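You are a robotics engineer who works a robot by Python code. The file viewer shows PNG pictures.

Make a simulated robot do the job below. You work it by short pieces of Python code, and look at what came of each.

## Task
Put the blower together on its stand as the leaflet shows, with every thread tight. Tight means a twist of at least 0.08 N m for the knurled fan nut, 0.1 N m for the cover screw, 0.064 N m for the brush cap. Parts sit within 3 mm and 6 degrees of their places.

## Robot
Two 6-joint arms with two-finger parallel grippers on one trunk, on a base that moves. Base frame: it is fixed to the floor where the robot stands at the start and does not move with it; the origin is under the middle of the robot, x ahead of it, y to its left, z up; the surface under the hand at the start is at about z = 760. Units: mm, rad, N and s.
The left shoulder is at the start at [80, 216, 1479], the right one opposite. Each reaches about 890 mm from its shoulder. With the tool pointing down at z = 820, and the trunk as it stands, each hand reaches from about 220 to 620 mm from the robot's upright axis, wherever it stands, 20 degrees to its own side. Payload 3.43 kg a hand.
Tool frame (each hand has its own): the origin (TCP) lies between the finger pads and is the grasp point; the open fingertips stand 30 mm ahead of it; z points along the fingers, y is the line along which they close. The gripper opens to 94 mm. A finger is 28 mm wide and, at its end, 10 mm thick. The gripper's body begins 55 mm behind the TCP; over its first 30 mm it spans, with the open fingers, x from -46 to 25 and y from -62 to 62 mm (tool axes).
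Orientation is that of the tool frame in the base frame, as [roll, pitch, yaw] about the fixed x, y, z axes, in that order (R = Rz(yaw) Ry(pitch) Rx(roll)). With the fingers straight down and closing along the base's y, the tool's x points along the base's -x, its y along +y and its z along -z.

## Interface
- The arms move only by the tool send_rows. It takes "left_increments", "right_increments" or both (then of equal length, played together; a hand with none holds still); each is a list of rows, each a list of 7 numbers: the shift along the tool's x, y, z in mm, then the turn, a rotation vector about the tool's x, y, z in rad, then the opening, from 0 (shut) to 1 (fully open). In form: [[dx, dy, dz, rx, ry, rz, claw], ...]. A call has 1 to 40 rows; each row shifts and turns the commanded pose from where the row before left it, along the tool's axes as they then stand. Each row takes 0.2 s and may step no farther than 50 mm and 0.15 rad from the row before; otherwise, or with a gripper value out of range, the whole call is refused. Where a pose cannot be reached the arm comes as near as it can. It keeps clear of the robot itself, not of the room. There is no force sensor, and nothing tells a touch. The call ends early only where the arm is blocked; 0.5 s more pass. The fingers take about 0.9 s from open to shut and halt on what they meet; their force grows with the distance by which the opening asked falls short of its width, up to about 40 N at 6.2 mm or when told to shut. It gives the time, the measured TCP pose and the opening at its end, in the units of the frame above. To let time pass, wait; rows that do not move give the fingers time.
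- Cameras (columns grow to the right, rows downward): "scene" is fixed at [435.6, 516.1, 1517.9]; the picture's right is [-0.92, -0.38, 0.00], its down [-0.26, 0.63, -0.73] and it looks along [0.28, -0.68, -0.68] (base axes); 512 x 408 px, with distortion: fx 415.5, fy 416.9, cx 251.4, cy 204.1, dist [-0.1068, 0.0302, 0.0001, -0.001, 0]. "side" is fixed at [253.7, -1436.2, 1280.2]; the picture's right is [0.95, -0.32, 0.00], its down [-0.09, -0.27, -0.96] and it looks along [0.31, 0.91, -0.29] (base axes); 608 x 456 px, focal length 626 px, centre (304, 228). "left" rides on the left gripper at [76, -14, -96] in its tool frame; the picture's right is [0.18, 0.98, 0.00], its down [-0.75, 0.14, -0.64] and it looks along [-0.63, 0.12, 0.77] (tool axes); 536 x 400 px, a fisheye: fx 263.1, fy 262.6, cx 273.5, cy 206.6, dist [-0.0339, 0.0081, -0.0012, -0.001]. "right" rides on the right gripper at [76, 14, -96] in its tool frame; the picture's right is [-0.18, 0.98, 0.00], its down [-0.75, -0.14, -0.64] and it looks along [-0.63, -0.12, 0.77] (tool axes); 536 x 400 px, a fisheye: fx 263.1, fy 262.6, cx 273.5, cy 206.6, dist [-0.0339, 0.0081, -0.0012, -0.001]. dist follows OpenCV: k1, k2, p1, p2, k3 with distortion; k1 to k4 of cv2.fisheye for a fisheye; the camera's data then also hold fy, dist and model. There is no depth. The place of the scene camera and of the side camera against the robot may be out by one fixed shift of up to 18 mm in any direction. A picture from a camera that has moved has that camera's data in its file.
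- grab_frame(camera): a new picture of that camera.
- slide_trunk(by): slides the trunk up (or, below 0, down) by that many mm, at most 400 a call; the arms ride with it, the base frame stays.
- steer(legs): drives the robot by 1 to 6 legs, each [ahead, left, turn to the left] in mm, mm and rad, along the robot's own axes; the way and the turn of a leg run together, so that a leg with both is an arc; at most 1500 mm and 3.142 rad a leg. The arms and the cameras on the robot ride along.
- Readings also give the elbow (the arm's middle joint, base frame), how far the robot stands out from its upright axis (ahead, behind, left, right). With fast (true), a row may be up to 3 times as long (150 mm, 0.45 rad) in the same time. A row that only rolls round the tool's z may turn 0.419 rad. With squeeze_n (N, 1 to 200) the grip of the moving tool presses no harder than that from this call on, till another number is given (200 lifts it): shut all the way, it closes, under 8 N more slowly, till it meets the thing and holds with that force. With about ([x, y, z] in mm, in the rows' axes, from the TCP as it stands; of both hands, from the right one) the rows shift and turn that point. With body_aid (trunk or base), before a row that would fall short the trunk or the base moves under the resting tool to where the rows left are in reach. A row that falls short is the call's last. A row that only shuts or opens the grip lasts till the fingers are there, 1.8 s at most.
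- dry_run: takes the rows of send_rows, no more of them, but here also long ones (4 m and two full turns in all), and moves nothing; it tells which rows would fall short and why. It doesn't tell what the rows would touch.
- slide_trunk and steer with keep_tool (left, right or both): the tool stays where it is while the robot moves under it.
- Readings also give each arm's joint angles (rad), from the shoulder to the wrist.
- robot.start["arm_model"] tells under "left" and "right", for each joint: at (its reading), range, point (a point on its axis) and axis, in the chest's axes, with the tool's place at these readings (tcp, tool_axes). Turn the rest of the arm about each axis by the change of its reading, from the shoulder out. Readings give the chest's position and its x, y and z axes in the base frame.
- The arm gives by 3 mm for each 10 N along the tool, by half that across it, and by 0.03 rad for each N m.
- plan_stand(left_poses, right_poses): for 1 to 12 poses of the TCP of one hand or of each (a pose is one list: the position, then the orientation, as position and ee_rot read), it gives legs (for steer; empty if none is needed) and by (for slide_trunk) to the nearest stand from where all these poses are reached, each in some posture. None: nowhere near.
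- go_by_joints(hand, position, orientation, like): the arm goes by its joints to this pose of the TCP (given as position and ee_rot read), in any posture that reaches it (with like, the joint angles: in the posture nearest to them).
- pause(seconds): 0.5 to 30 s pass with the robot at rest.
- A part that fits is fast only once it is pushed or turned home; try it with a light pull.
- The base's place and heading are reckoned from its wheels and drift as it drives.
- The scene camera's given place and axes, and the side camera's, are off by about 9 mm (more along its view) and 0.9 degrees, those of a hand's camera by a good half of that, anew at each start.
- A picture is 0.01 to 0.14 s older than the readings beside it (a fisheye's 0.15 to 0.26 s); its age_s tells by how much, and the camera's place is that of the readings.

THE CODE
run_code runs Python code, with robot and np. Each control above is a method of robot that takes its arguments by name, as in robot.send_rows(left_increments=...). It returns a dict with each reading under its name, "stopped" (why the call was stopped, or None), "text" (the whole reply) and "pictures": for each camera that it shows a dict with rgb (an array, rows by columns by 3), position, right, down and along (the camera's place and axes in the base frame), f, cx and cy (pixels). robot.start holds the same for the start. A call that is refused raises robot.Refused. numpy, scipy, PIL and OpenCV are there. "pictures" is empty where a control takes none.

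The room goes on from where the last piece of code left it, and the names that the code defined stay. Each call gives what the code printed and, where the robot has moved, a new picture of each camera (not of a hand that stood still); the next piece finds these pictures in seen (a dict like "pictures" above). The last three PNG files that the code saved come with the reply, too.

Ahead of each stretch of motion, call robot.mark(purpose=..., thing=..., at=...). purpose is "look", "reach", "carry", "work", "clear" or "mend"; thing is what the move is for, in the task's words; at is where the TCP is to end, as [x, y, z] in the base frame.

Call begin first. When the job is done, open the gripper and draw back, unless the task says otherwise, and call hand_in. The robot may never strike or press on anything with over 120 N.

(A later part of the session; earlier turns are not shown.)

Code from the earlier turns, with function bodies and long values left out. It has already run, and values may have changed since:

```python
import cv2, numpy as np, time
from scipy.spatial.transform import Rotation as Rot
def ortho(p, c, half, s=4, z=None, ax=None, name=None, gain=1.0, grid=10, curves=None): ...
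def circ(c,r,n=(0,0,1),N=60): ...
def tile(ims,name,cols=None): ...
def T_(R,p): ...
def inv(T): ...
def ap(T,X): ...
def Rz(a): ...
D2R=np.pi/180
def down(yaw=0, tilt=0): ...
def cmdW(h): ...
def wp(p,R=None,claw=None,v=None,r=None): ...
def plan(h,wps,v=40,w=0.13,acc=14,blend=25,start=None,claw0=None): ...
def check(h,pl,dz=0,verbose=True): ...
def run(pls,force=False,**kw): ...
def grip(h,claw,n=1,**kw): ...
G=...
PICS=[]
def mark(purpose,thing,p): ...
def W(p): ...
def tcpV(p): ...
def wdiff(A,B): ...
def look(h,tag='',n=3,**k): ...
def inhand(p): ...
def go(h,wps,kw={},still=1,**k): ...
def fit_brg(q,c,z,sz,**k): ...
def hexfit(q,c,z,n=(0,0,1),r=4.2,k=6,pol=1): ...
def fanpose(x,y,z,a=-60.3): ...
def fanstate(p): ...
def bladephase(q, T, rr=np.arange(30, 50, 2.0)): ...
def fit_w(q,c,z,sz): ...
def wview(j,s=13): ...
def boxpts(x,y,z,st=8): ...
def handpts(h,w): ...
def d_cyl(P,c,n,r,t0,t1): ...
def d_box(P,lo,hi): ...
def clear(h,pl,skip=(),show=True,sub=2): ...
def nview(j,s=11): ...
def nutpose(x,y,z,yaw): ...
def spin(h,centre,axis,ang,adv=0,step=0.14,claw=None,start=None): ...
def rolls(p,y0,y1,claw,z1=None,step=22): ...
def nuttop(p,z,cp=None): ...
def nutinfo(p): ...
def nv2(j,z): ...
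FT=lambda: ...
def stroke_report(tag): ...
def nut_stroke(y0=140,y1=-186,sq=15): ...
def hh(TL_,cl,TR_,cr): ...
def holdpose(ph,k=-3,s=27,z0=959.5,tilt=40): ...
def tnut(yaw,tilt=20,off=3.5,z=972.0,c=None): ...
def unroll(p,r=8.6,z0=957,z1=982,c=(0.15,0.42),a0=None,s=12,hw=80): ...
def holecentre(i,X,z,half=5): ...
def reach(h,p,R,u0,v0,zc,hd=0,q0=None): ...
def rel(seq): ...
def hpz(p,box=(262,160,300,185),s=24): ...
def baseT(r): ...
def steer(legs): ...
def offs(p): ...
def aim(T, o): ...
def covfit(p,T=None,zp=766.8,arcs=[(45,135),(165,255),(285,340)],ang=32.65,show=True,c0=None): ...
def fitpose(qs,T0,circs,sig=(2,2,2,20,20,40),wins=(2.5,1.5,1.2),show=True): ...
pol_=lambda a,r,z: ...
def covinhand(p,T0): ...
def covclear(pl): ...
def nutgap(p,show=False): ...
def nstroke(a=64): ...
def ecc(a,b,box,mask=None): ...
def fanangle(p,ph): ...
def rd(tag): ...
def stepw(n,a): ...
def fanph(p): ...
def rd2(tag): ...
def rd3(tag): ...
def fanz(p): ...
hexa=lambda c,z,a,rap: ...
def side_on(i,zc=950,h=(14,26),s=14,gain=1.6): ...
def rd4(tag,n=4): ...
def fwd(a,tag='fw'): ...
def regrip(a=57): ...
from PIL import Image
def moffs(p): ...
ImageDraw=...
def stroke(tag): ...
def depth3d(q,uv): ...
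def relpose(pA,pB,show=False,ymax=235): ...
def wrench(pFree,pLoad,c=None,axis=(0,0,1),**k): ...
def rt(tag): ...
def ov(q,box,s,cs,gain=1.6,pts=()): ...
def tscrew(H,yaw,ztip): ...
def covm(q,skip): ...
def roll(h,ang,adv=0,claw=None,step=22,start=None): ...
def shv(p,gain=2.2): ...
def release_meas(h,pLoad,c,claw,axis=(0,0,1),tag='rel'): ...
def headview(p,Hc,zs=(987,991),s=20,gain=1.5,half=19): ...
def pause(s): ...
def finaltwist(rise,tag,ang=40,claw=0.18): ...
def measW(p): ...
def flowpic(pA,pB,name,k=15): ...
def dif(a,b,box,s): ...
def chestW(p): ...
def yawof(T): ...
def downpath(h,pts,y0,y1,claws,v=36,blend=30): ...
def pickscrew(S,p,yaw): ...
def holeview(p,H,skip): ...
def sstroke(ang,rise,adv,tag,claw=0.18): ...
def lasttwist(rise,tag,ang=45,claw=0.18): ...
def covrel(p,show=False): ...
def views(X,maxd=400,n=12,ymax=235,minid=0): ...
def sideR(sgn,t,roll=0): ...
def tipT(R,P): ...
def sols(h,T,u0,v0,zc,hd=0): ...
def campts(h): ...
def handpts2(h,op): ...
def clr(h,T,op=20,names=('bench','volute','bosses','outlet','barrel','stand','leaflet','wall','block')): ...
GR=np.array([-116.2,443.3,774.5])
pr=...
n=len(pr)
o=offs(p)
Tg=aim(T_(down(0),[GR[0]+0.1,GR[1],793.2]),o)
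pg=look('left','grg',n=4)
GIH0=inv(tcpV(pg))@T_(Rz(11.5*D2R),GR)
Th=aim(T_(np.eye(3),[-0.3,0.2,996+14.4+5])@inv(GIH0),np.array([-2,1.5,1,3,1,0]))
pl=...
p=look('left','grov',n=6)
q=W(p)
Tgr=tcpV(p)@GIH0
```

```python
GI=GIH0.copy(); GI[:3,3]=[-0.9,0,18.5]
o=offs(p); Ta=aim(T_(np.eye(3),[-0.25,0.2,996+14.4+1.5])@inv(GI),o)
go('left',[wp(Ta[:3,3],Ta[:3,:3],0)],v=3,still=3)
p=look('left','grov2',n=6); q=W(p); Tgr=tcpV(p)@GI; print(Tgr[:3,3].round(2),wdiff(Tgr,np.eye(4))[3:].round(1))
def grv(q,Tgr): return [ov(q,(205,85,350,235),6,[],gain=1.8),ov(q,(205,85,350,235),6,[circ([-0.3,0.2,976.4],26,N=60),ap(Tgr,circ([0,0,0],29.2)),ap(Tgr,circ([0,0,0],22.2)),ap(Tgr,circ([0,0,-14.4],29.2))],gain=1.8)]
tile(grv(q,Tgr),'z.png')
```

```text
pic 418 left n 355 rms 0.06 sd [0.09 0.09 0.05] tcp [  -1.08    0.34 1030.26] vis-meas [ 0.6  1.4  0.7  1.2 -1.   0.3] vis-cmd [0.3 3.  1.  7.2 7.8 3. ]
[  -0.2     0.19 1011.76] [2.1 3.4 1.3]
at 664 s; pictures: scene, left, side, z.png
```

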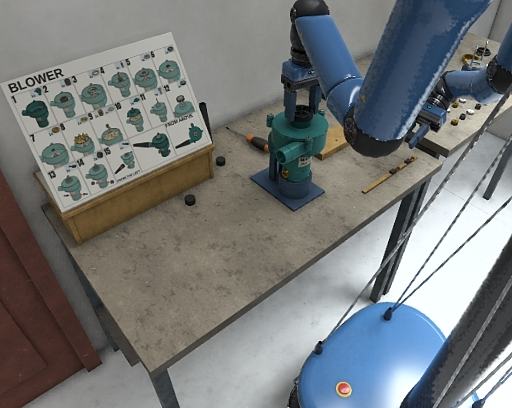

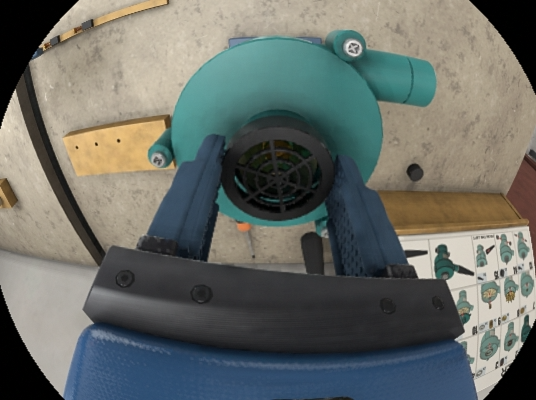

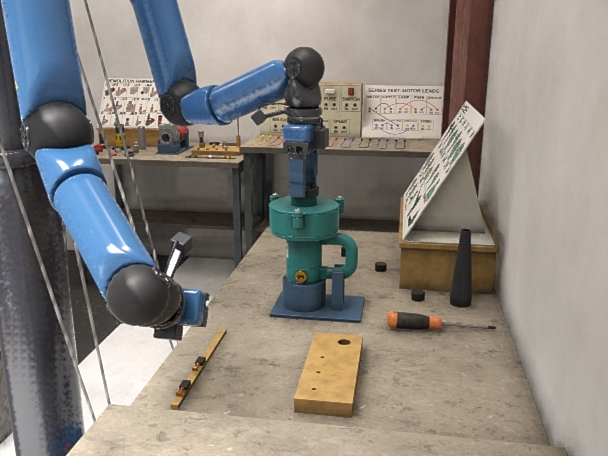

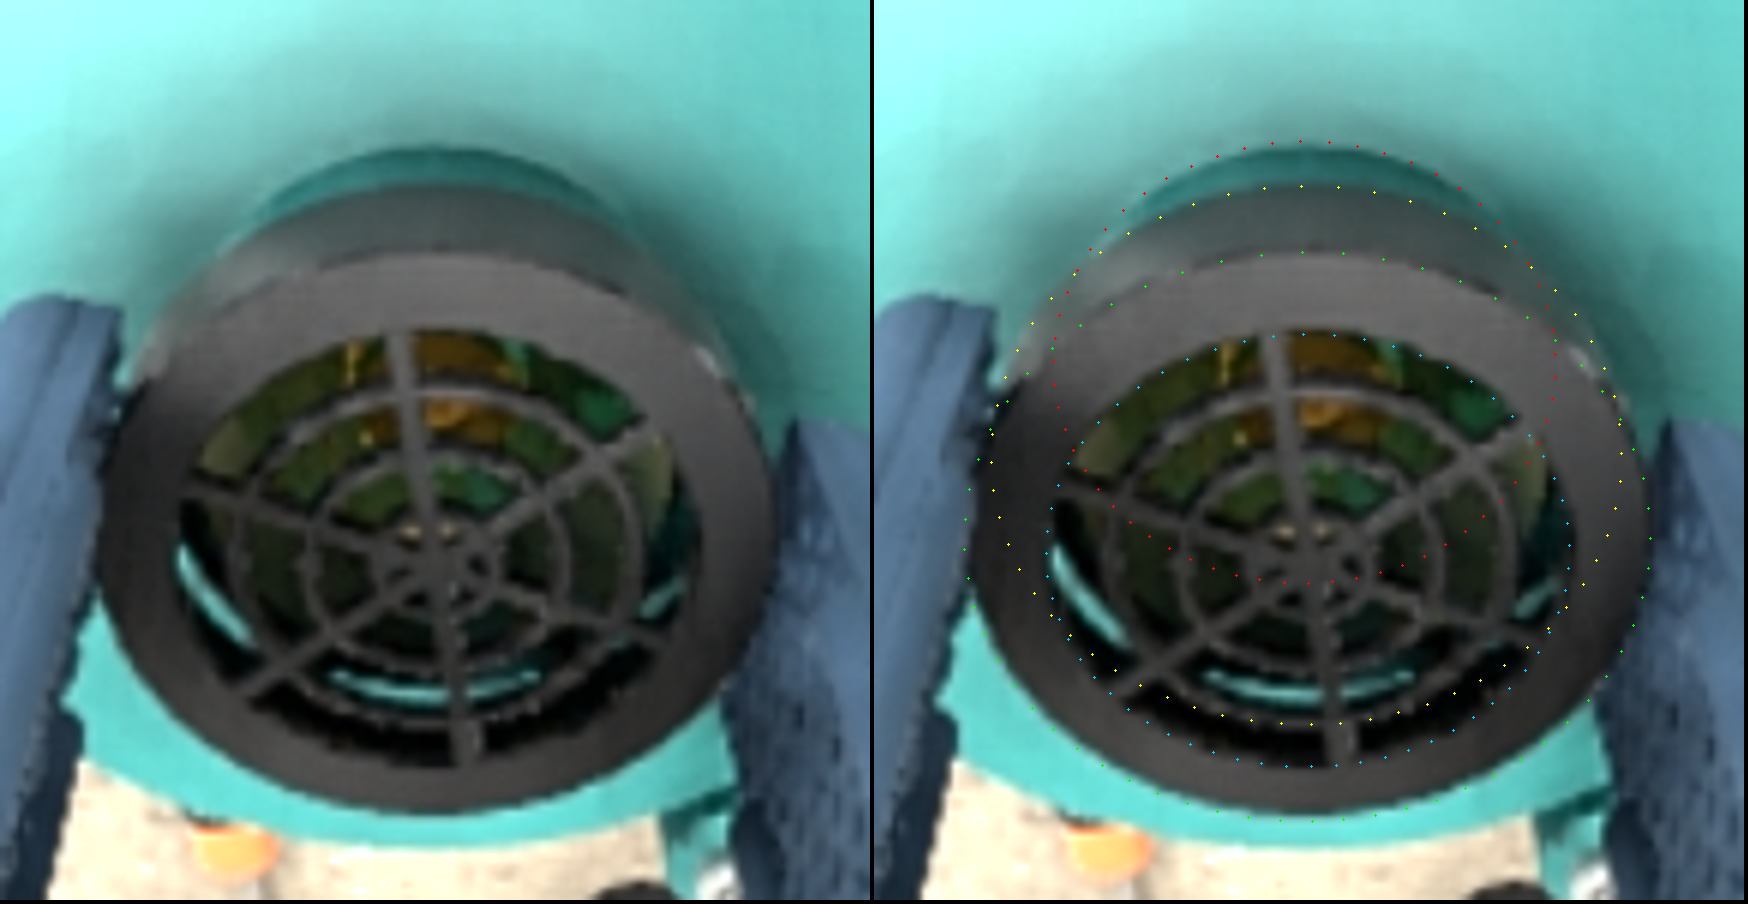

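```python
T=cmdW('left'); P=T[:3,3]+[0.4,0,0]; R=Rot.from_rotvec([-0.0015,-0.0025,0]).as_matrix()@T[:3,:3]
mark('work','grille',P-[0,0,14])
run({'left':[(T_(R,P-[0,0,z]),0) for z in (1.5,4,7,10,13,16,18.5,18.5,18.5)]})
p=look('left','grin',n=6); q=W(p); Tgr=tcpV(p)@GI; print(Tgr[:3,3].round(2),wdiff(Tgr,np.eye(4))[3:].round(1),G['r']['left_grip_width'])
tile(grv(q,Tgr),'z.png')
```

```text
pic 419 left n 327 rms 0.06 sd [0.08 0.1  0.05] tcp [  -1.28    0.61 1017.96] vis-meas [-0.1  0.7  0.4 -0.2 -1.3  1.8] vis-cmd [-0.3  3.3  7.2  5.7  2.1 -5.5]
[ -0.26   0.4  999.47] [-1.  -4.8 -7.2] 57.4
at 666 s; pictures: scene, left, side, z.png
```

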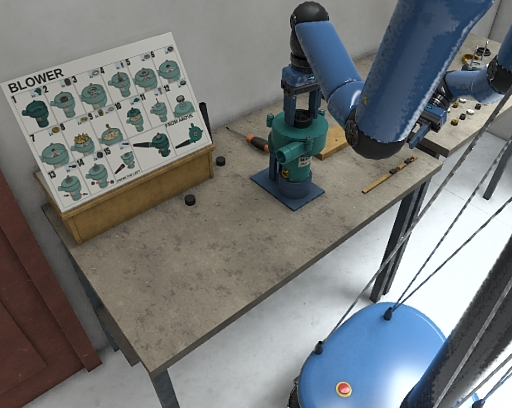

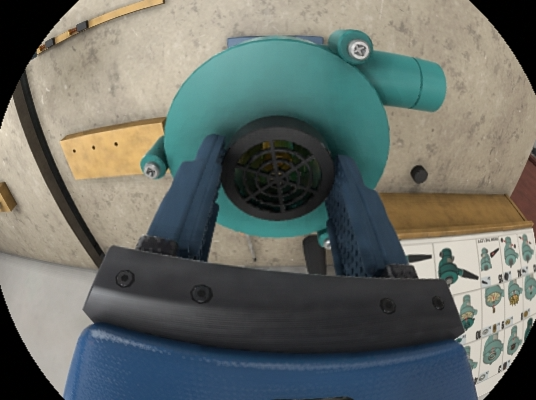

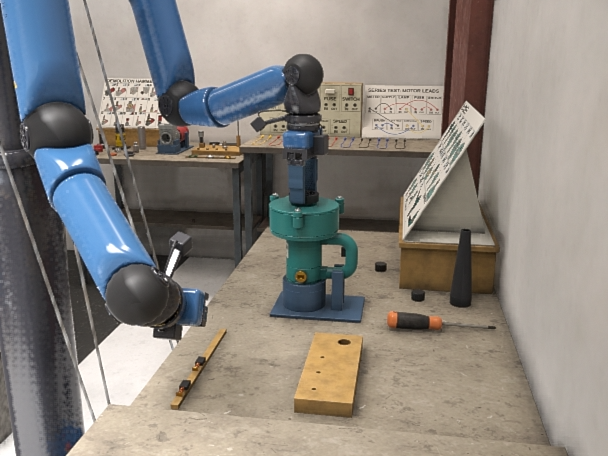

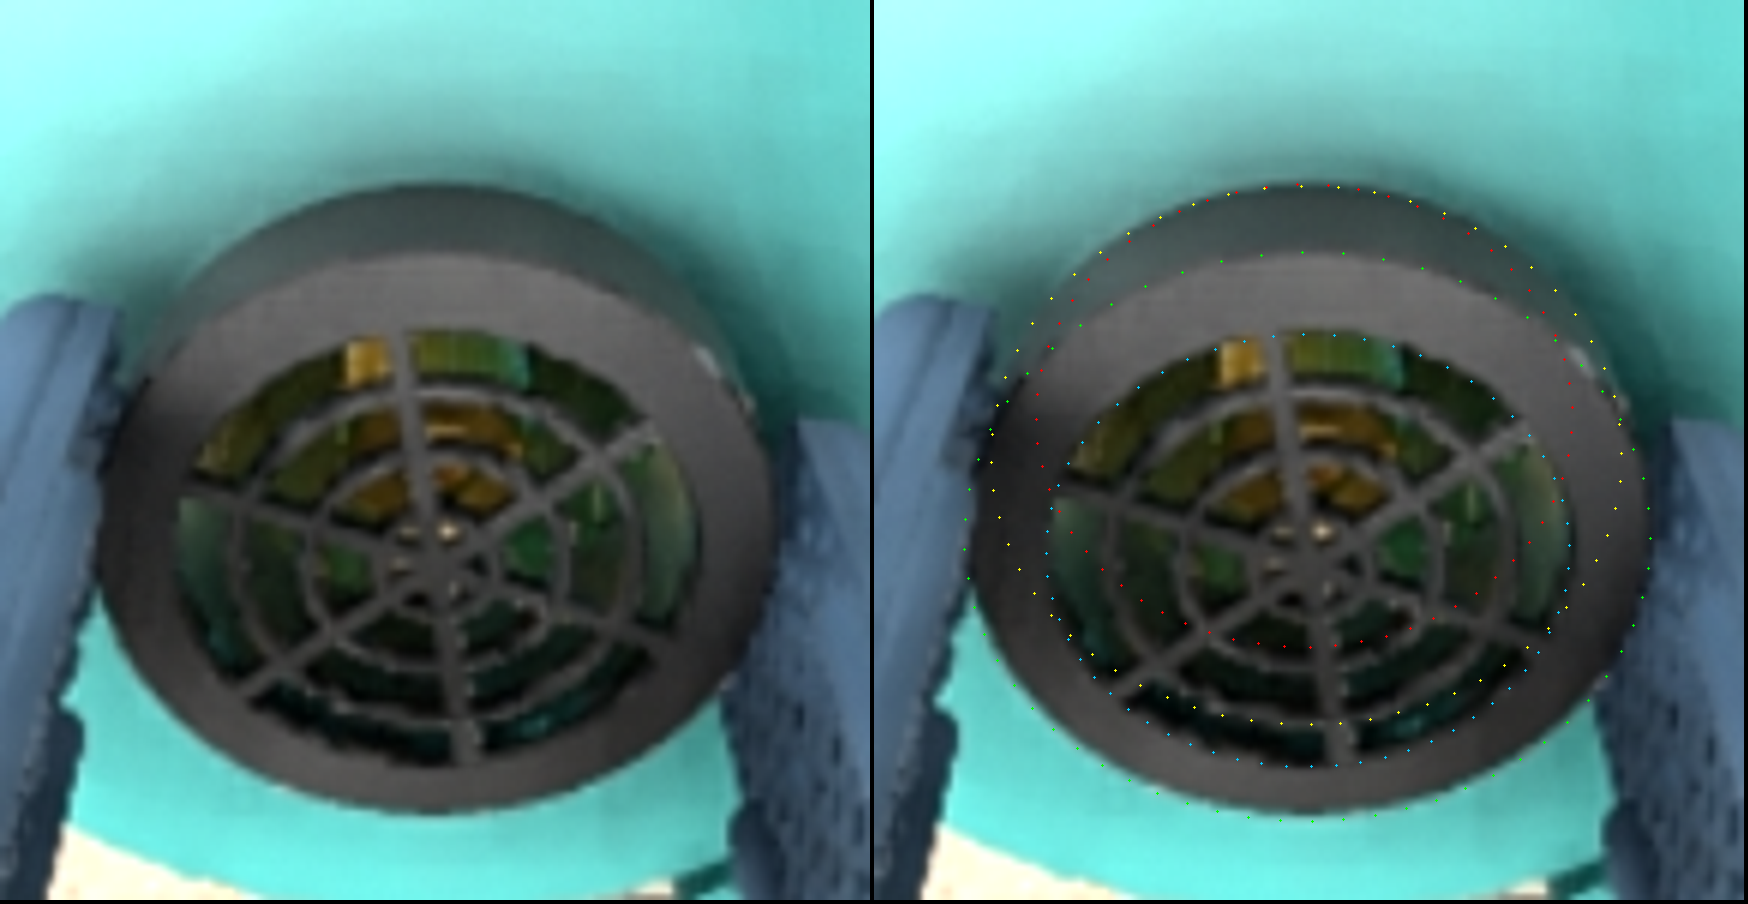

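```python
run({'left':[(T_(R,P-[0,0,z]),0) for z in (21,23.5,24,24)]})
p=look('left','grpress',n=4); print((tcpV(p)@GI)[:3,3].round(2), relpose(PICS[-2],p).round(2))
run({'left':[(T_(R,P-[0,0,z]),0) for z in (20,15,11.5,9.8,9.8,9.8)]})
p2=look('left','grpull',n=4); print((tcpV(p2)@GI)[:3,3].round(2), relpose(p,p2).round(2))
tile(grv(W(p2),tcpV(p2)@GI),'z.png')
```

```text
pic 420 left n 328 rms 0.06 sd [0.08 0.1  0.05] tcp [  -1.36    0.54 1017.89] vis-meas [-0.   0.7  0.4  4.1  0.8  0.6] vis-cmd [-0.4  3.2 12.6  5.2 -3.  -5.7]
[ -0.24   0.31 999.4 ] [-0.07 -0.07 -0.11 -0.5  -4.86 -0.19]
pic 421 left n 343 rms 0.06 sd [0.08 0.09 0.05] tcp [  -0.8     0.75 1022.31] vis-meas [ 0.7  1.5  0.1 -0.9 -1.1  2.2] vis-cmd [ 0.2  3.4  2.8  2.9  2.8 -5.2]
[   0.21    0.49 1003.82] [ 0.48  0.37  4.45 -2.74  5.33  0.43]
at 669 s; pictures: scene, left, side, z.png
```

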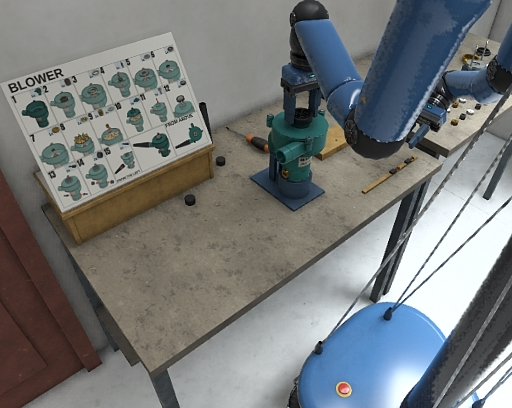

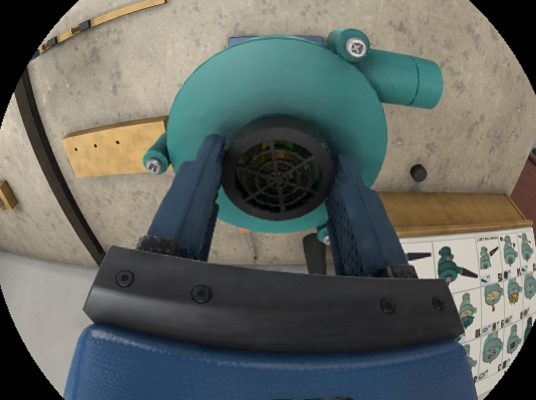

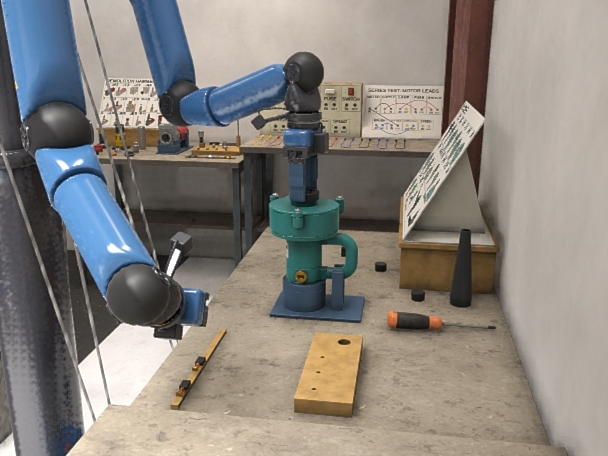

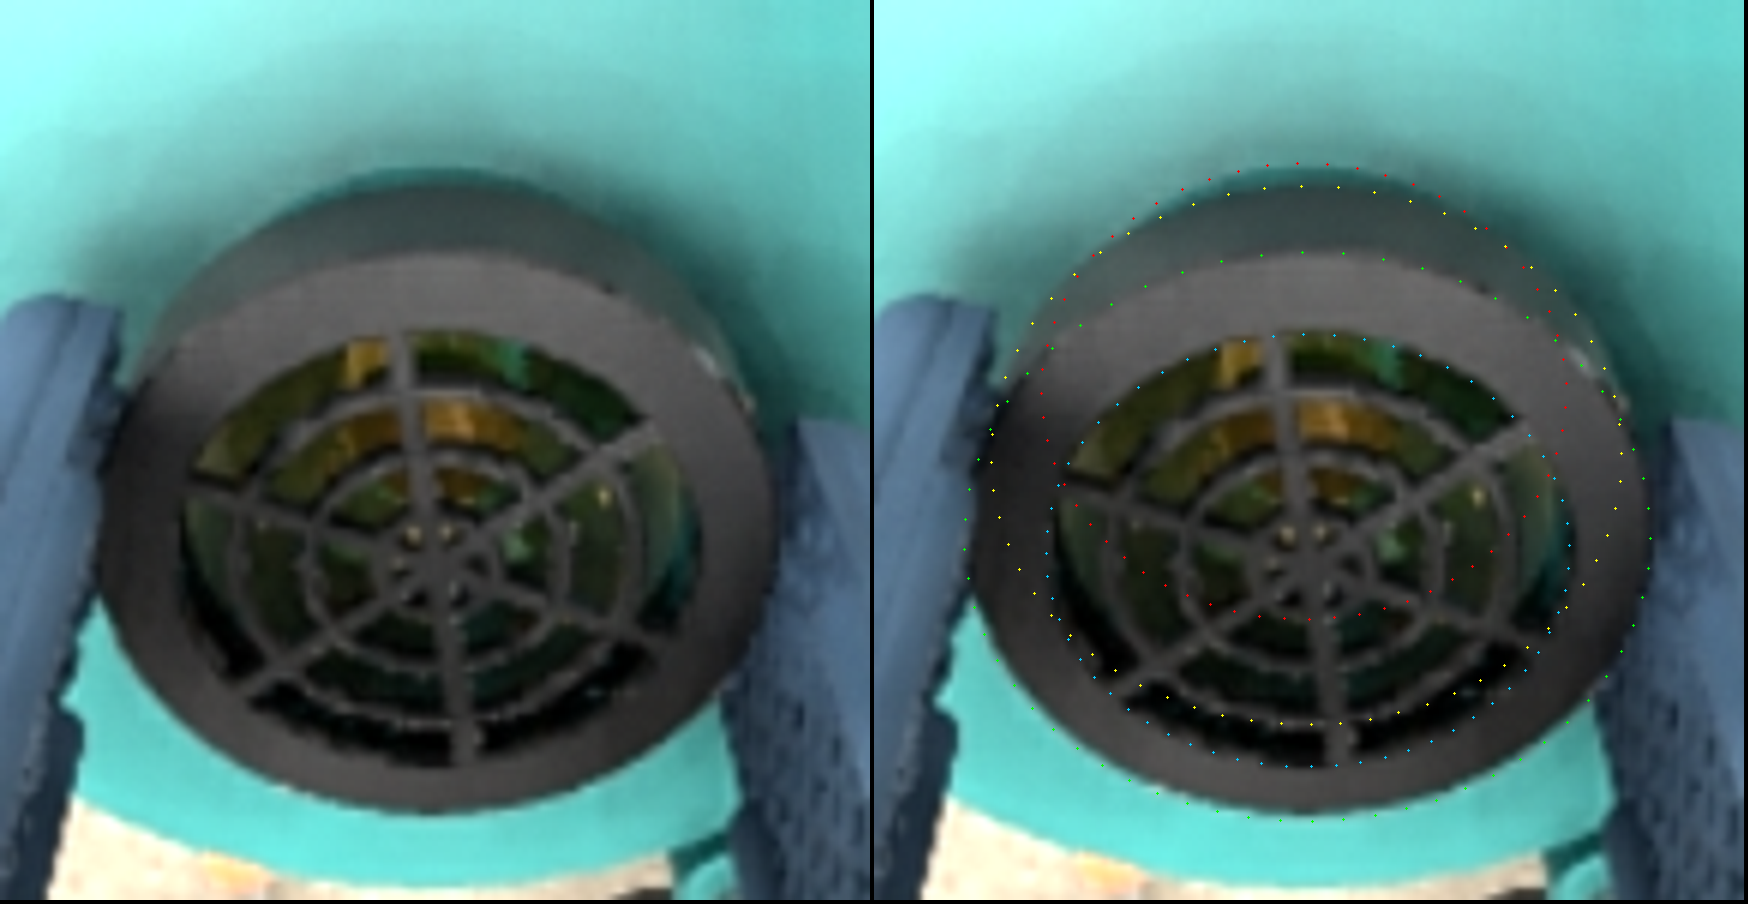

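```python
run({'left':[(T_(R,P-[0,0,z]),0) for z in (12,15,17.5,18)]})
pa0=look('left','grs0',n=4); print((tcpV(pa0)@GI)[:3,3].round(2))
m=roll('left',60,0,0,step=8); run({'left':m+[m[-1]]*3})
p=look('left','grtw',n=4); Tgr=tcpV(p)@GI; print(Tgr[:3,3].round(2),G['r']['left_grip_width'])
tile(grv(W(p),Tgr),'z.png')
```

```text
pic 422 left n 327 rms 0.06 sd [0.08 0.1  0.05] tcp [  -1.28    0.58 1017.89] vis-meas [-0.4  1.6  0.9 -0.6  0.3 -0. ] vis-cmd [-0.3  3.3  6.6  4.7  0.7 -5.3]
[ -0.23   0.35 999.39]
pic 423 left n 142 rms 0.14 sd [0.16 0.18 0.08] tcp [  -0.7     0.29 1014.45] vis-meas [-1.3  0.6 -2.1 -2.4  0.3  5.7] vis-cmd [0.3 3.  3.1 1.4 1.9 9.6]
[ -0.26  -0.66 995.96] 57.2
at 672 s; pictures: scene, left, side, z.png
```

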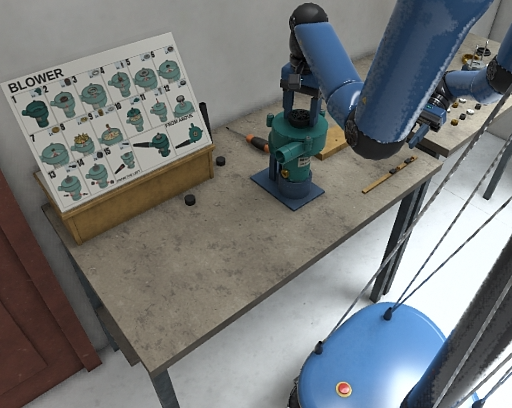

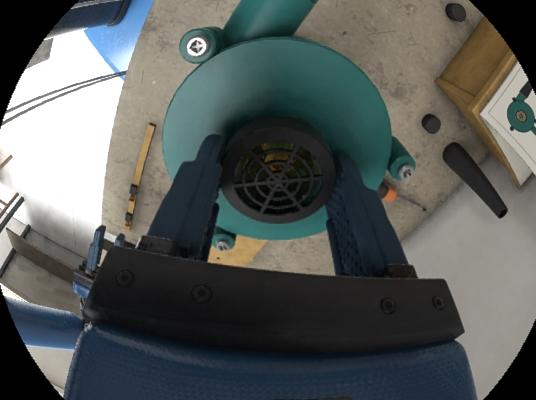

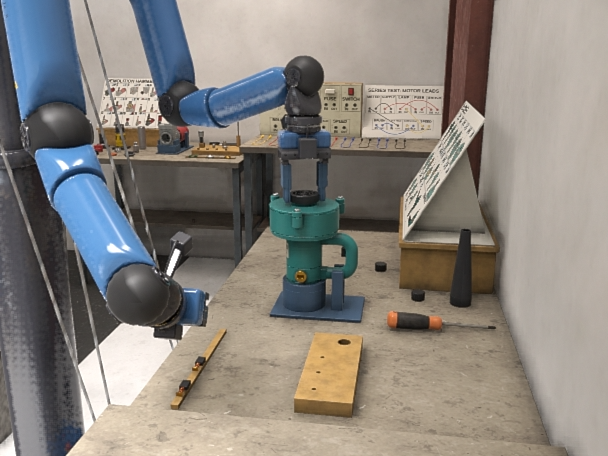

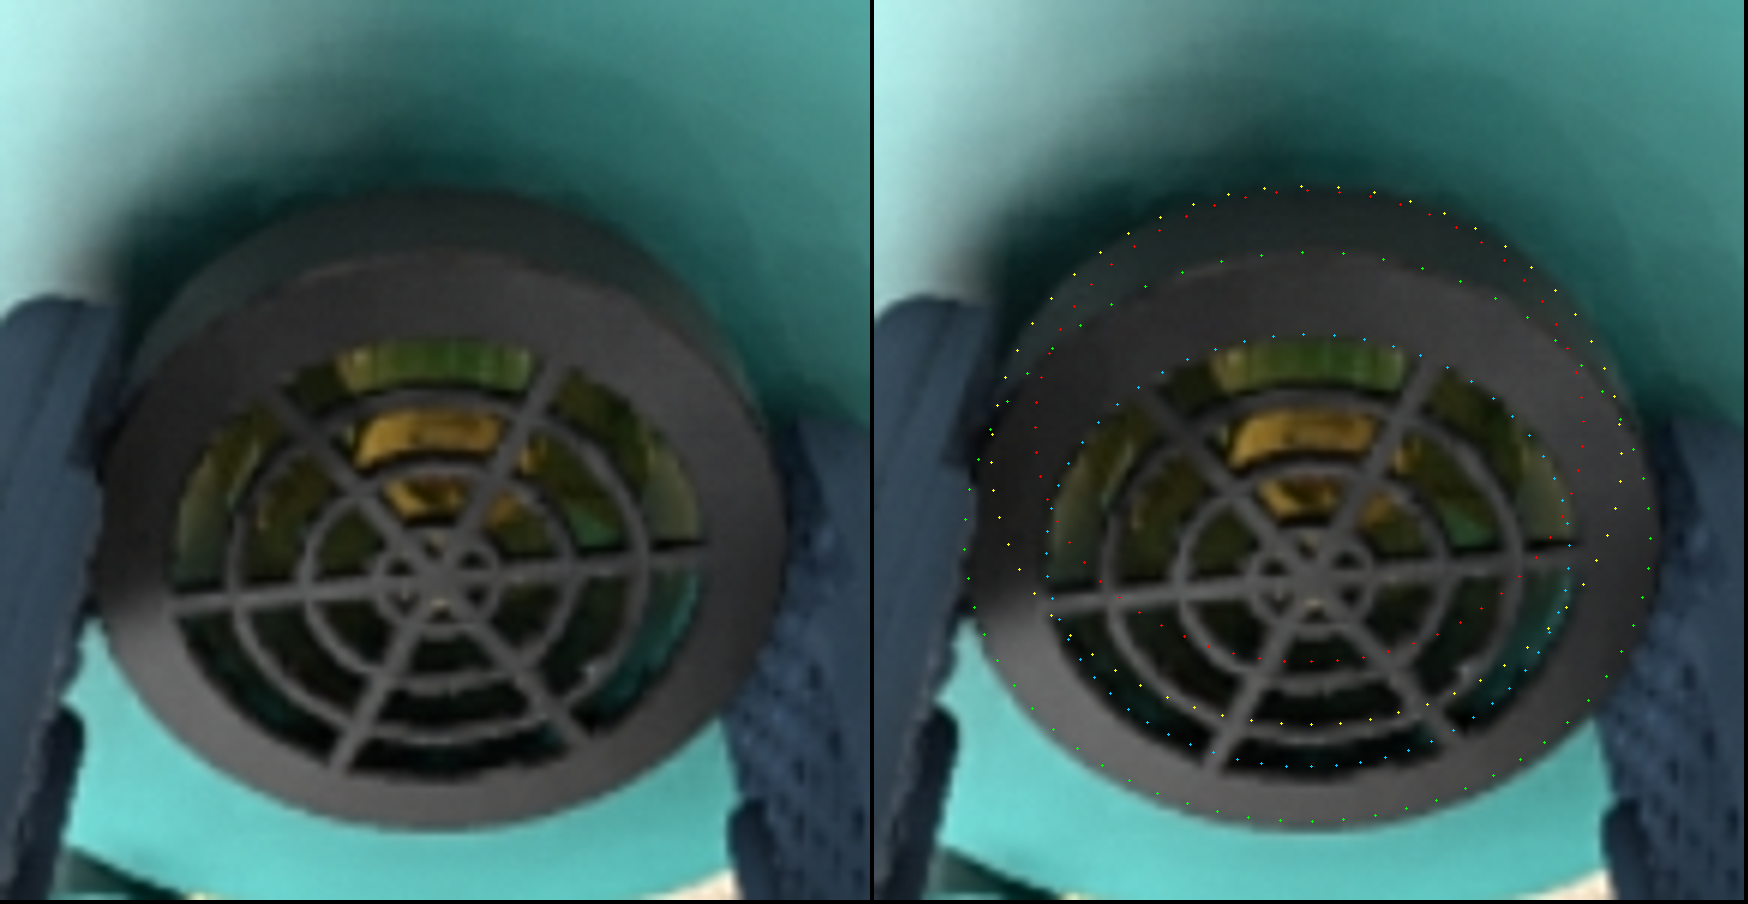

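```python
T=cmdW('left'); P=T[:3,3].copy(); R=T[:3,:3]
run({'left':[(T_(R,P+[0,0,z]),0) for z in (1.5,3.5,5,5,5)]})
p2=look('left','grpull2',n=6); print(relpose(p,p2).round(2))
q=W(p2); tile([ortho(W(pa0),[-0.25,0.3,999.4],36,12,gain=2.2,grid=10),ortho(q,[-0.25,0.3,999.4],36,12,gain=2.2,grid=10,curves=[circ([-0.25,0.3,999.4],29.2),circ([-0.25,0.3,999.4],22.2)])],'z.png')
```

```text
pic 424 left n 141 rms 0.11 sd [0.16 0.18 0.08] tcp [  -0.8     0.19 1014.48] vis-meas [-1.1  0.5 -2.1 -1.3 -0.1 -0.5] vis-cmd [ 0.2  2.9 -1.8  2.2  2.5 -1.6]
[  0.01   0.09   0.04   0.23   0.7  -11.22]
at 673 s; pictures: scene, side, z.png
```

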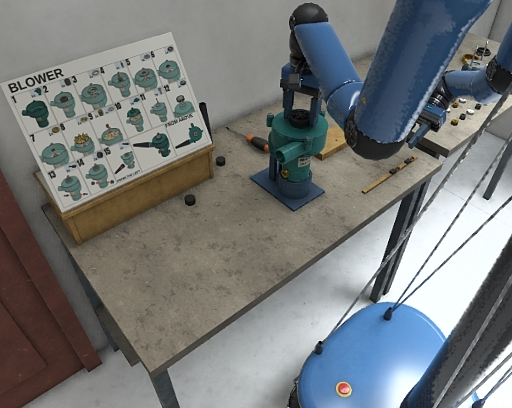

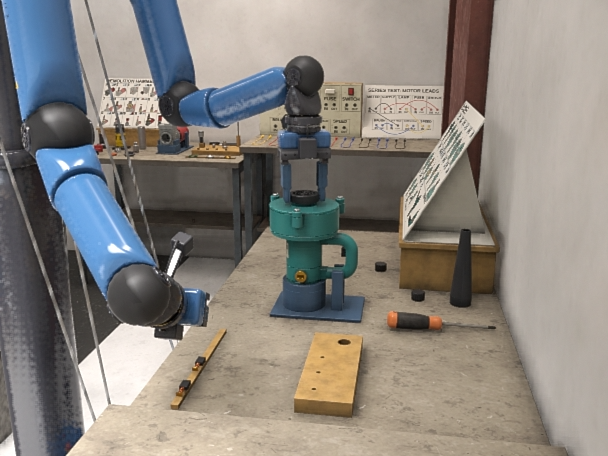

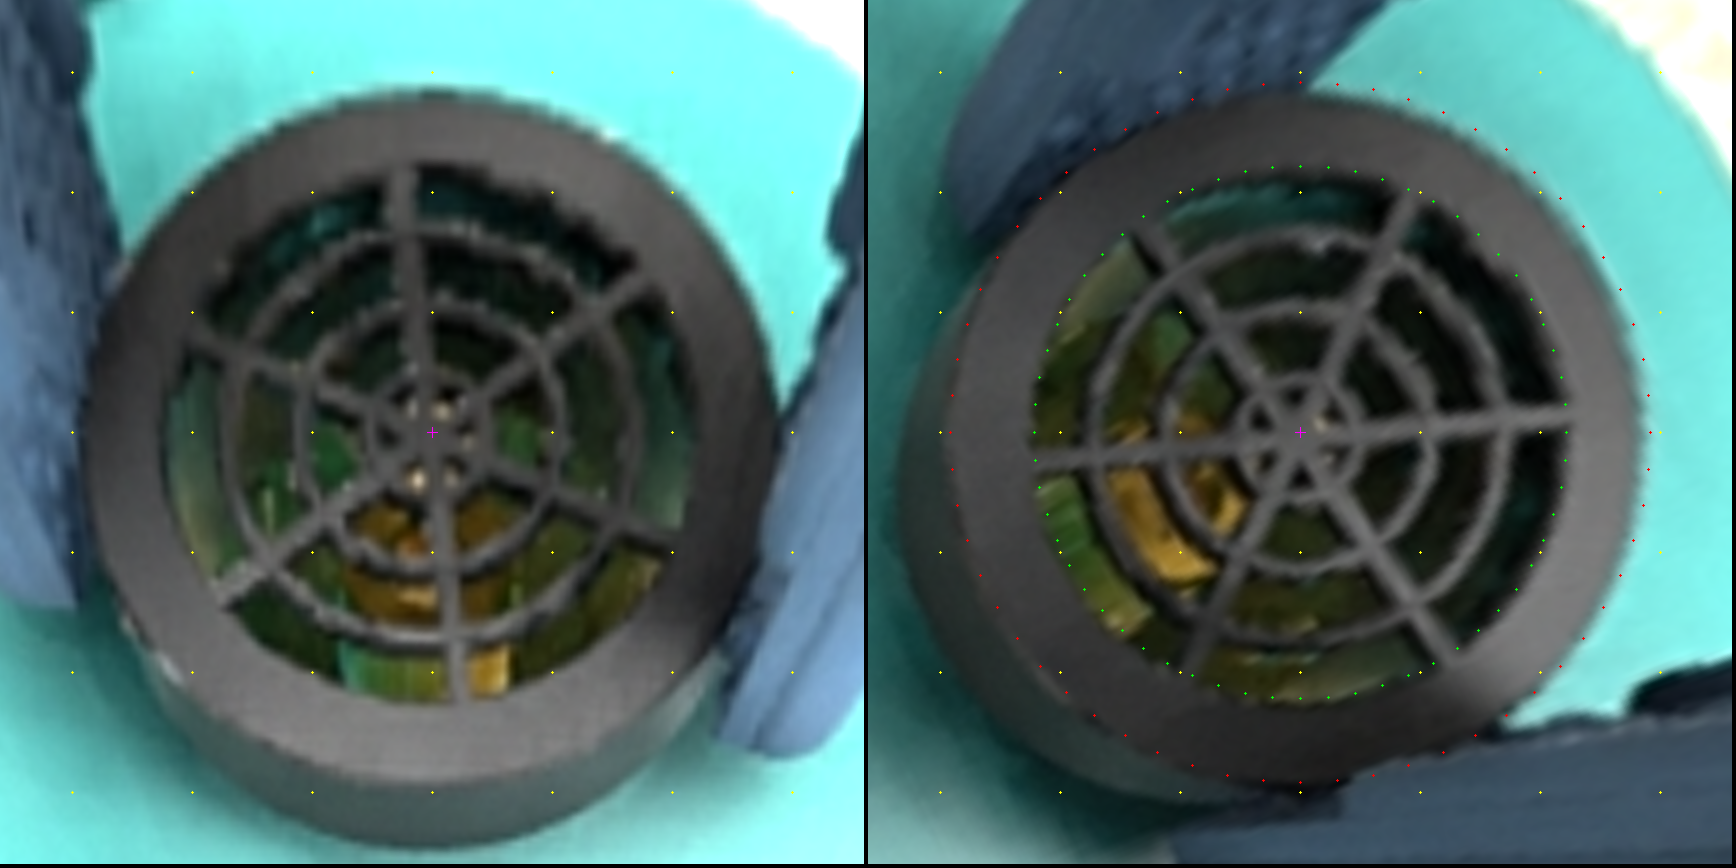

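```python
PI={x['id']:x for x in PICS}
for i in range(1,200):
    if i in PI and PI[i]['cam'] in ('left','right'):
        p=PI[i]
        try:
            o=offs(p); T=tcpV(p); print(i,p['cam'][0],'t%.0f'%p['r']['time_s'],p['tag'],'| z %.1f yaw %.0f dz %.1f w %s'%(T[2,3],yawof(T),o[2],p['r'][p['cam']+'_grip_width']))
        except Exception as e: print(i,p['cam'][0],p['tag'])
```

```text
20 dz 0.4 w 9.2
38 r t49 armature seat | z 961.9 yaw 20 dz 3.9 w 9.2
39 r t50 armature released | z 962.5 yaw 20 dz 0.5 w 20.3
40 r t54 pre plate | z 812.2 yaw 0 dz 0.2 w 80.2
41 r t56 plate held | z 792.3 yaw 0 dz -0.7 w 65.7
42 r t60 plate over shaft | z 1014.5 yaw 25 dz 2.5 w 65.7
44 r t61 plate low | z 970.4 yaw 25 dz 4.4 w 65.7
45 r t62 plate down | z 961.2 yaw 25 dz 2.4 w 65.7
46 r t63 plate released | z 961.7 yaw 25 dz -0.6 w 71.5
47 r t69 pre spacer | z 849.8 yaw 0 dz -0.2 w 30.5
48 l t69 pre bearing | z 815.1 yaw -15 dz 0.1 w 39.5
49 l t71 bearing held | z 794.2 yaw -15 dz 0.2 w 24.8
50 l t74 bearing over shaft | z 1016.1 yaw -20 dz 1.1 w 24.8
51 l t75 bearing on tip | z 994.6 yaw -20 dz 2.1 w 24.8
52 l t77 bearing on shaft | z 974.2 yaw -20 dz 0.2 w 24.8
53 l t78 bearing seated | z 966.0 yaw -20 dz 3.5 w 24.8
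54 l t79 bearing released | z 966.9 yaw -20 dz -0.1 w 32.7
55 l t82 bearing pressed | z 969.6 yaw -20 dz 7.6 w 12.7
56 l t86 over fan | z 949.4 yaw 15 dz -0.6 w 36.8
57 r t89 spacer held | z 799.2 yaw 0 dz -0.7 w 16.6
58 r t92 spacer over shaft | z 1008.0 yaw 25 dz -1.2 w 16.5
59 r t93 spacer on tip | z 991.5 yaw 25 dz -0.7 w 16.5
60 r t95 spacer down | z 971.0 yaw 25 dz 1.5 w 16.5
61 r t96 spacer released | z 971.7 yaw 25 dz -0.8 w 26.4
62 l t103 pre fan | z 832.4 yaw 24 dz 0.7 w 10.9
63 l t105 fan held | z 797.2 yaw 23 dz 0.7 w 0.9
64 l t110 fan over shaft | z 1010.5 yaw -25 dz -0.6 w 0.0
67 l t114 pre fan 2 | z 820.3 yaw 19 dz 0.3 w 16.9
68 l t116 fan spread | z 803.1 yaw 19 dz 0.8 w 24.9
69 l t118 fan hub held | z 793.6 yaw 19 dz 0.6 w 20.5
70 l t121 fan lifted | z 940.6 yaw 19 dz -0.4 w 20.5
71 l t124 fan over shaft | z 1007.3 yaw -18 dz 0.8 w 20.5
73 l t126 fan on thread | z 991.9 yaw -18 dz 0.4 w 20.5
74 l t127 fan on hex | z 986.4 yaw -18 dz 0.9 w 20.5
75 l t128 fan seated | z 979.8 yaw -18 dz 3.8 w 20.5
76 l t130 fan left | z 1016.5 yaw -18 dz 0.5 w 21.0
77 l t134 pre washer | z 803.2 yaw -0 dz 0.2 w 27.9
78 l t136 washer held | z 790.3 yaw -0 dz 0.8 w 19.1
79 l t137 washer lifted | z 815.3 yaw -0 dz 0.3 w 19.1
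80 l t141 washer over tip | z 1002.9 yaw -18 dz 0.2 w 19.1
81 l t142 washer on tip | z 995.6 yaw -18 dz 0.1 w 19.1
82 l t144 washer released | z 986.6 yaw -18 dz 0.0 w 23.0
83 l t147 pre nut | z 817.8 yaw -20 dz -0.1 w 28.7
84 l t150 nut held | z 800.5 yaw -20 dz 0.5 w 16.2
85 l t153 nut over tip | z 1013.5 yaw 15 dz 0.1 w 16.2
87 l t155 nut on tip | z 1005.5 yaw 15 dz 0.6 w 16.2
88 l t156 nut on thread | z 1002.8 yaw 15 dz 2.9 w 16.2
89 l t159 nut quarter | z 1002.1 yaw -75 dz 1.9 w 16.2
90 l t164 nut regrip open | z 1001.8 yaw 131 dz 0.3 w 25.7
91 l t169 nut stroke 1 | z 1000.9 yaw 175 dz 1.6 w 16.7
92 l t174 nut regrip 2 | z 1001.1 yaw 60 dz 0.1 w 17.0
93 l t176 nut 60 | z 1000.9 yaw 0 dz 0.9 w 17.0
94 l t179 nut stroke 2 end | z 1000.3 yaw 174 dz 0.8 w 17.0
95 l t185 nut start | z 1001.5 yaw 140 dz 0.5 w 16.7
96 l t189 nut end | z 1000.5 yaw 174 dz 0.5 w 16.5
97 l t195 nut start | z 1000.4 yaw 140 dz -0.6 w 16.7
98 l t197 nut end | z 999.9 yaw -10 dz -0.1 w 16.7
99 l t199 nut end b | z 999.4 yaw -110 dz -0.4 w 16.7
100 l t202 nut end c | z 999.5 yaw 174 dz -0.1 w 16.7
101 l t208 nut start | z 1002.1 yaw 140 dz 1.1 w 16.8
102 l t210 nut end | z 1001.8 yaw 70 dz 1.8 w 16.8
103 l t212 nut end e | z 1001.6 yaw -0 dz 1.7 w 16.8
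104 l t215 nut end f | z 1001.2 yaw -94 dz 1.3 w 16.8
105 l t217 nut end g | z 1001.2 yaw 174 dz 1.3 w 16.8
107 l t222 nut lean | z 999.3 yaw -75 dz 0.4 w 22.8
108 r t226 pre hold | z 1008.1 yaw 73 dz 0.2 w 9.0
109 l t226 pre hold | z 999.4 yaw -75 dz 0.4 w 22.8
110 r t227 on blade | z 994.9 yaw 73 dz 2.9 w 9.0
111 l t227 right on blade | z 999.4 yaw -75 dz 0.4 w 22.8
112 r t229 blade pinched | z 991.8 yaw 73 dz -0.1 w 0.9
113 l t229 nut gripped | z 999.6 yaw -75 dz 0.6 w 16.4
114 r t231 nut turned | z 991.8 yaw 73 dz -0.2 w 0.9
115 l t231 nut turned | z 999.9 yaw -145 dz 0.9 w 16.6
116 r t232 nut released | z 991.8 yaw 73 dz -0.2 w 0.8
117 l t232 nut released | z 1000.0 yaw -145 dz 1.0 w 24.6
118 r t237 nut turned 2 | z 991.9 yaw 73 dz -0.1 w 0.9
119 l t237 nut turned 2 | z 1000.0 yaw -145 dz 1.0 w 16.6
120 l t237 nut gripped still | z 1000.0 yaw -145 dz 1.0 w 16.6
121 r t238 nut turned 3 | z 992.1 yaw 73 dz 0.1 w 0.8
122 l t238 nut turned 3 | z 1000.1 yaw -155 dz 1.1 w 16.9
125 l t239 nut before release | z 1000.1 yaw -156 dz 1.1 w 16.9
126 l t240 nut after release | z 999.6 yaw -156 dz 0.6 w 25.6
127 l t240 nut after release | z 999.6 yaw -156 dz 0.6 w 25.6
128 r t240 released | z 991.8 yaw 74 dz -0.2 w 11.0
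129 l t242 wind 0 | z 1000.1 yaw -156 dz 1.1 w 16.5
130 r t242 wind 0 | z 991.8 yaw 74 dz -0.2 w 0.7
131 l t243 wind | z 1000.1 yaw -158 dz 1.1 w 16.5
132 r t243 wind | z 991.8 yaw 73 dz -0.2 w 0.7
133 l t244 wind | z 1000.2 yaw -161 dz 1.2 w 16.5
134 r t244 wind | z 991.8 yaw 73 dz -0.2 w 0.7
135 r t247 unloaded | z 991.8 yaw 74 dz -0.2 w 0.7
136 l t249 wind 0 | z 999.9 yaw -81 dz 0.9 w 16.9
137 r t249 wind 0 | z 991.8 yaw 73 dz -0.1 w 0.7
138 l t250 wind | z 999.6 yaw -100 dz 0.6 w 16.4
139 r t250 wind | z 992.2 yaw 73 dz 0.2 w 0.7
140 l t252 wind | z 999.8 yaw -120 dz 0.8 w 16.4
141 r t252 wind | z 992.1 yaw 73 dz 0.1 w 0.8
142 l t253 wind | z 1000.4 yaw -140 dz 1.4 w 17.0
143 r t253 wind | z 992.2 yaw 73 dz 0.2 w 0.8
144 l t255 wind | z 1000.8 yaw -160 dz 1.8 w 16.7
145 r t255 wind | z 992.1 yaw 73 dz 0.1 w 0.7
146 l t255 held | z 1000.8 yaw -160 dz 1.8 w 16.7
147 r t255 held | z 992.1 yaw 73 dz 0.1 w 0.7
148 l t256 released | z 1001.8 yaw -160 dz 2.8 w 24.5
149 r t256 released | z 992.1 yaw 73 dz 0.2 w 0.7
150 r t269 pre cover | z 864.7 yaw 33 dz -0.4 w 69.8
151 l t269 over grille | z 847.6 yaw -0 dz 2.5 w 74.6
152 r t272 cover held | z 799.7 yaw 33 dz -0.5 w 51.6
153 r t279 cover over housing | z 1025.1 yaw 30 dz 0.3 w 0.0
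155 r t288 cover held 2 | z 799.0 yaw 33 dz 0.2 w 51.1
156 r t289 cover lifted | z 806.3 yaw 33 dz -0.5 w 51.1
157 r t290 cover lifted +1s | z 806.7 yaw 33 dz -0.0 w 51.1
158 r t291 cover trunk +10 | z 816.1 yaw 33 dz -0.7 w 51.1
159 r t294 cover trunk up | z 1001.9 yaw 33 dz 0.1 w 51.1
160 r t297 cover over housing | z 1020.5 yaw 29 dz 1.0 w 51.1
161 r t298 cover down | z 1009.3 yaw 29 dz 1.9 w 51.1
163 r t300 cover pressed | z 1009.1 yaw 30 dz 5.7 w 51.1
165 r t301 cover squeeze 28 | z 1009.1 yaw 30 dz 5.7 w 51.2
166 r t302 cover squeeze 22 | z 1009.1 yaw 30 dz 5.7 w 51.2
167 r t303 cover squeeze 14 | z 1009.1 yaw 30 dz 5.6 w 51.3
168 r t308 cover parked | z 799.0 yaw 30 dz 1.0 w 51.0
169 l t312 pre nut again | z 1011.1 yaw -88 dz 0.1 w 25.5
170 r t312 pre hold again | z 1009.5 yaw 54 dz 1.1 w 11.9
171 l t314 wind 0 | z 998.5 yaw -88 dz -0.2 w 15.9
172 r t314 wind 0 | z 992.4 yaw 54 dz 1.0 w 0.8
173 l t315 wind | z 998.4 yaw -94 dz -0.2 w 15.9
174 r t315 wind | z 992.4 yaw 54 dz 1.0 w 0.8
175 l t316 wind | z 998.6 yaw -104 dz -0.1 w 15.9
176 r t316 wind | z 992.4 yaw 54 dz 1.0 w 0.8
177 l t318 wind | z 998.7 yaw -118 dz 0.0 w 15.9
178 r t318 wind | z 992.4 yaw 54 dz 1.0 w 0.8
179 l t319 wind | z 999.1 yaw -132 dz 0.4 w 15.9
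180 r t319 wind | z 992.4 yaw 54 dz 1.0 w 0.8
181 l t320 wind | z 999.1 yaw -145 dz 0.5 w 15.9
182 r t320 wind | z 992.4 yaw 54 dz 1.1 w 0.8
183 l t326 wind | z 1000.1 yaw -145 dz 1.4 w 16.7
184 r t326 wind | z 992.5 yaw 54 dz 1.2 w 0.8
185 l t332 wind | z 999.2 yaw -145 dz 0.6 w 16.2
186 r t332 wind | z 992.5 yaw 54 dz 1.1 w 0.8
187 l t336 step | z 997.9 yaw -88 dz -0.8 w 16.6
188 r t336 step | z 992.5 yaw 54 dz 1.1 w 0.8
189 l t337 step | z 997.8 yaw -93 dz -0.9 w 16.6
190 r t337 step | z 992.4 yaw 54 dz 1.0 w 0.8
191 l t338 step | z 998.5 yaw -99 dz -0.1 w 16.6
192 r t338 step | z 992.5 yaw 54 dz 1.1 w 0.8
193 l t338 step | z 998.6 yaw -105 dz -0.1 w 16.6
194 r t338 step | z 992.4 yaw 54 dz 1.0 w 0.8
195 l t339 step | z 997.8 yaw -111 dz -0.9 w 16.6
196 r t339 step | z 992.4 yaw 54 dz 1.0 w 0.8
197 l t340 step | z 998.2 yaw -115 dz -0.5 w 16.6
198 r t340 step | z 992.4 yaw 54 dz 1.0 w 0.8
199 l t340 step | z 998.2 yaw -121 dz -0.5 w 16.6
at 673 s; pictures: none, as the robot has not moved
```

```python
for i in range(1,40):
    if i in PI and PI[i]['cam'] in ('left','right'):
        p=PI[i]
        try:
            o=offs(p); T=tcpV(p); print(i,p['cam'][0],'t%.0f'%p['r']['time_s'],p['tag'],'| z %.1f yaw %.0f dz %.1f w %s'%(T[2,3],yawof(T),o[2],p['r'][p['cam']+'_grip_width']))
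        except Exception as e: print(i,p['cam'][0],p['tag'])
def lab(i,box=(170,50,380,230),s=3,g=1.5):
    im=Image.fromarray(ov(PI[i],box,s,[],gain=g)); ImageDraw.Draw(im).text((4,4),'%d %s'%(i,PI[i]['tag']),fill=(255,255,0)); return np.array(im)
tile([lab(i) for i in (39,40,42,46,48,50,54,55,58)],'z.png',cols=3)
```

```text
1 r t0 start | z 1000.0 yaw 28 dz 0.4 w 93.9
4 l t3 stand1 | z 1159.5 yaw -0 dz 0.6 w 94.1
5 r t3 stand1 | z 1000.2 yaw -0 dz 0.8 w 93.9
8 l t4 raised | z 1189.8 yaw -0 dz -0.3 w 94.1
9 r t4 raised | z 1030.3 yaw -0 dz -0.0 w 93.9
10 l t6 way1 | z 1071.5 yaw -22 dz -0.7 w 87.2
12 l t9 prestator | z 900.3 yaw 20 dz 0.3 w 75.6
15 l t10 stator open | z 833.2 yaw 20 dz -0.7 w 68.0
16 l t12 stator held | z 832.8 yaw 20 dz -1.1 w 57.6
17 l t16 stator over bore | z 1006.9 yaw -20 dz -1.0 w 57.6
18 l t18 stator entering | z 984.7 yaw -20 dz -0.3 w 57.6
19 l t20 stator released | z 963.3 yaw -20 dz 0.4 w 62.8
20 r t26 pre ring | z 849.2 yaw 58 dz -0.8 w 71.8
21 l t26 parked | z 1000.9 yaw -0 dz 1.0 w 37.6
22 r t28 ring held | z 798.1 yaw 58 dz 0.5 w 57.0
23 r t32 ring over bore | z 974.0 yaw 35 dz 0.0 w 57.0
24 r t33 ring entered | z 963.0 yaw 35 dz 0.4 w 57.0
25 r t33 ring nudged | z 962.5 yaw 35 dz 0.3 w 57.0
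26 r t35 ring released | z 961.9 yaw 35 dz -0.3 w 61.6
27 r t37 pre armature | z 949.0 yaw 20 dz -0.1 w 32.9
29 r t39 armature open | z 904.7 yaw 20 dz 0.6 w 18.9
30 r t39 armature held | z 903.9 yaw 20 dz -0.3 w 9.3
32 r t44 armature high | z 1125.2 yaw 20 dz -0.8 w 9.2
34 l t44 armature high | z 1000.4 yaw -0 dz 0.5 w 37.6
36 r t46 armature entering | z 1018.3 yaw 20 dz -0.7 w 9.2
37 r t48 armature low | z 966.4 yaw 20 dz 0.4 w 9.2
38 r t49 armature seat | z 961.9 yaw 20 dz 3.9 w 9.2
39 r t50 armature released | z 962.5 yaw 20 dz 0.5 w 20.3
at 673 s; pictures: z.png
```

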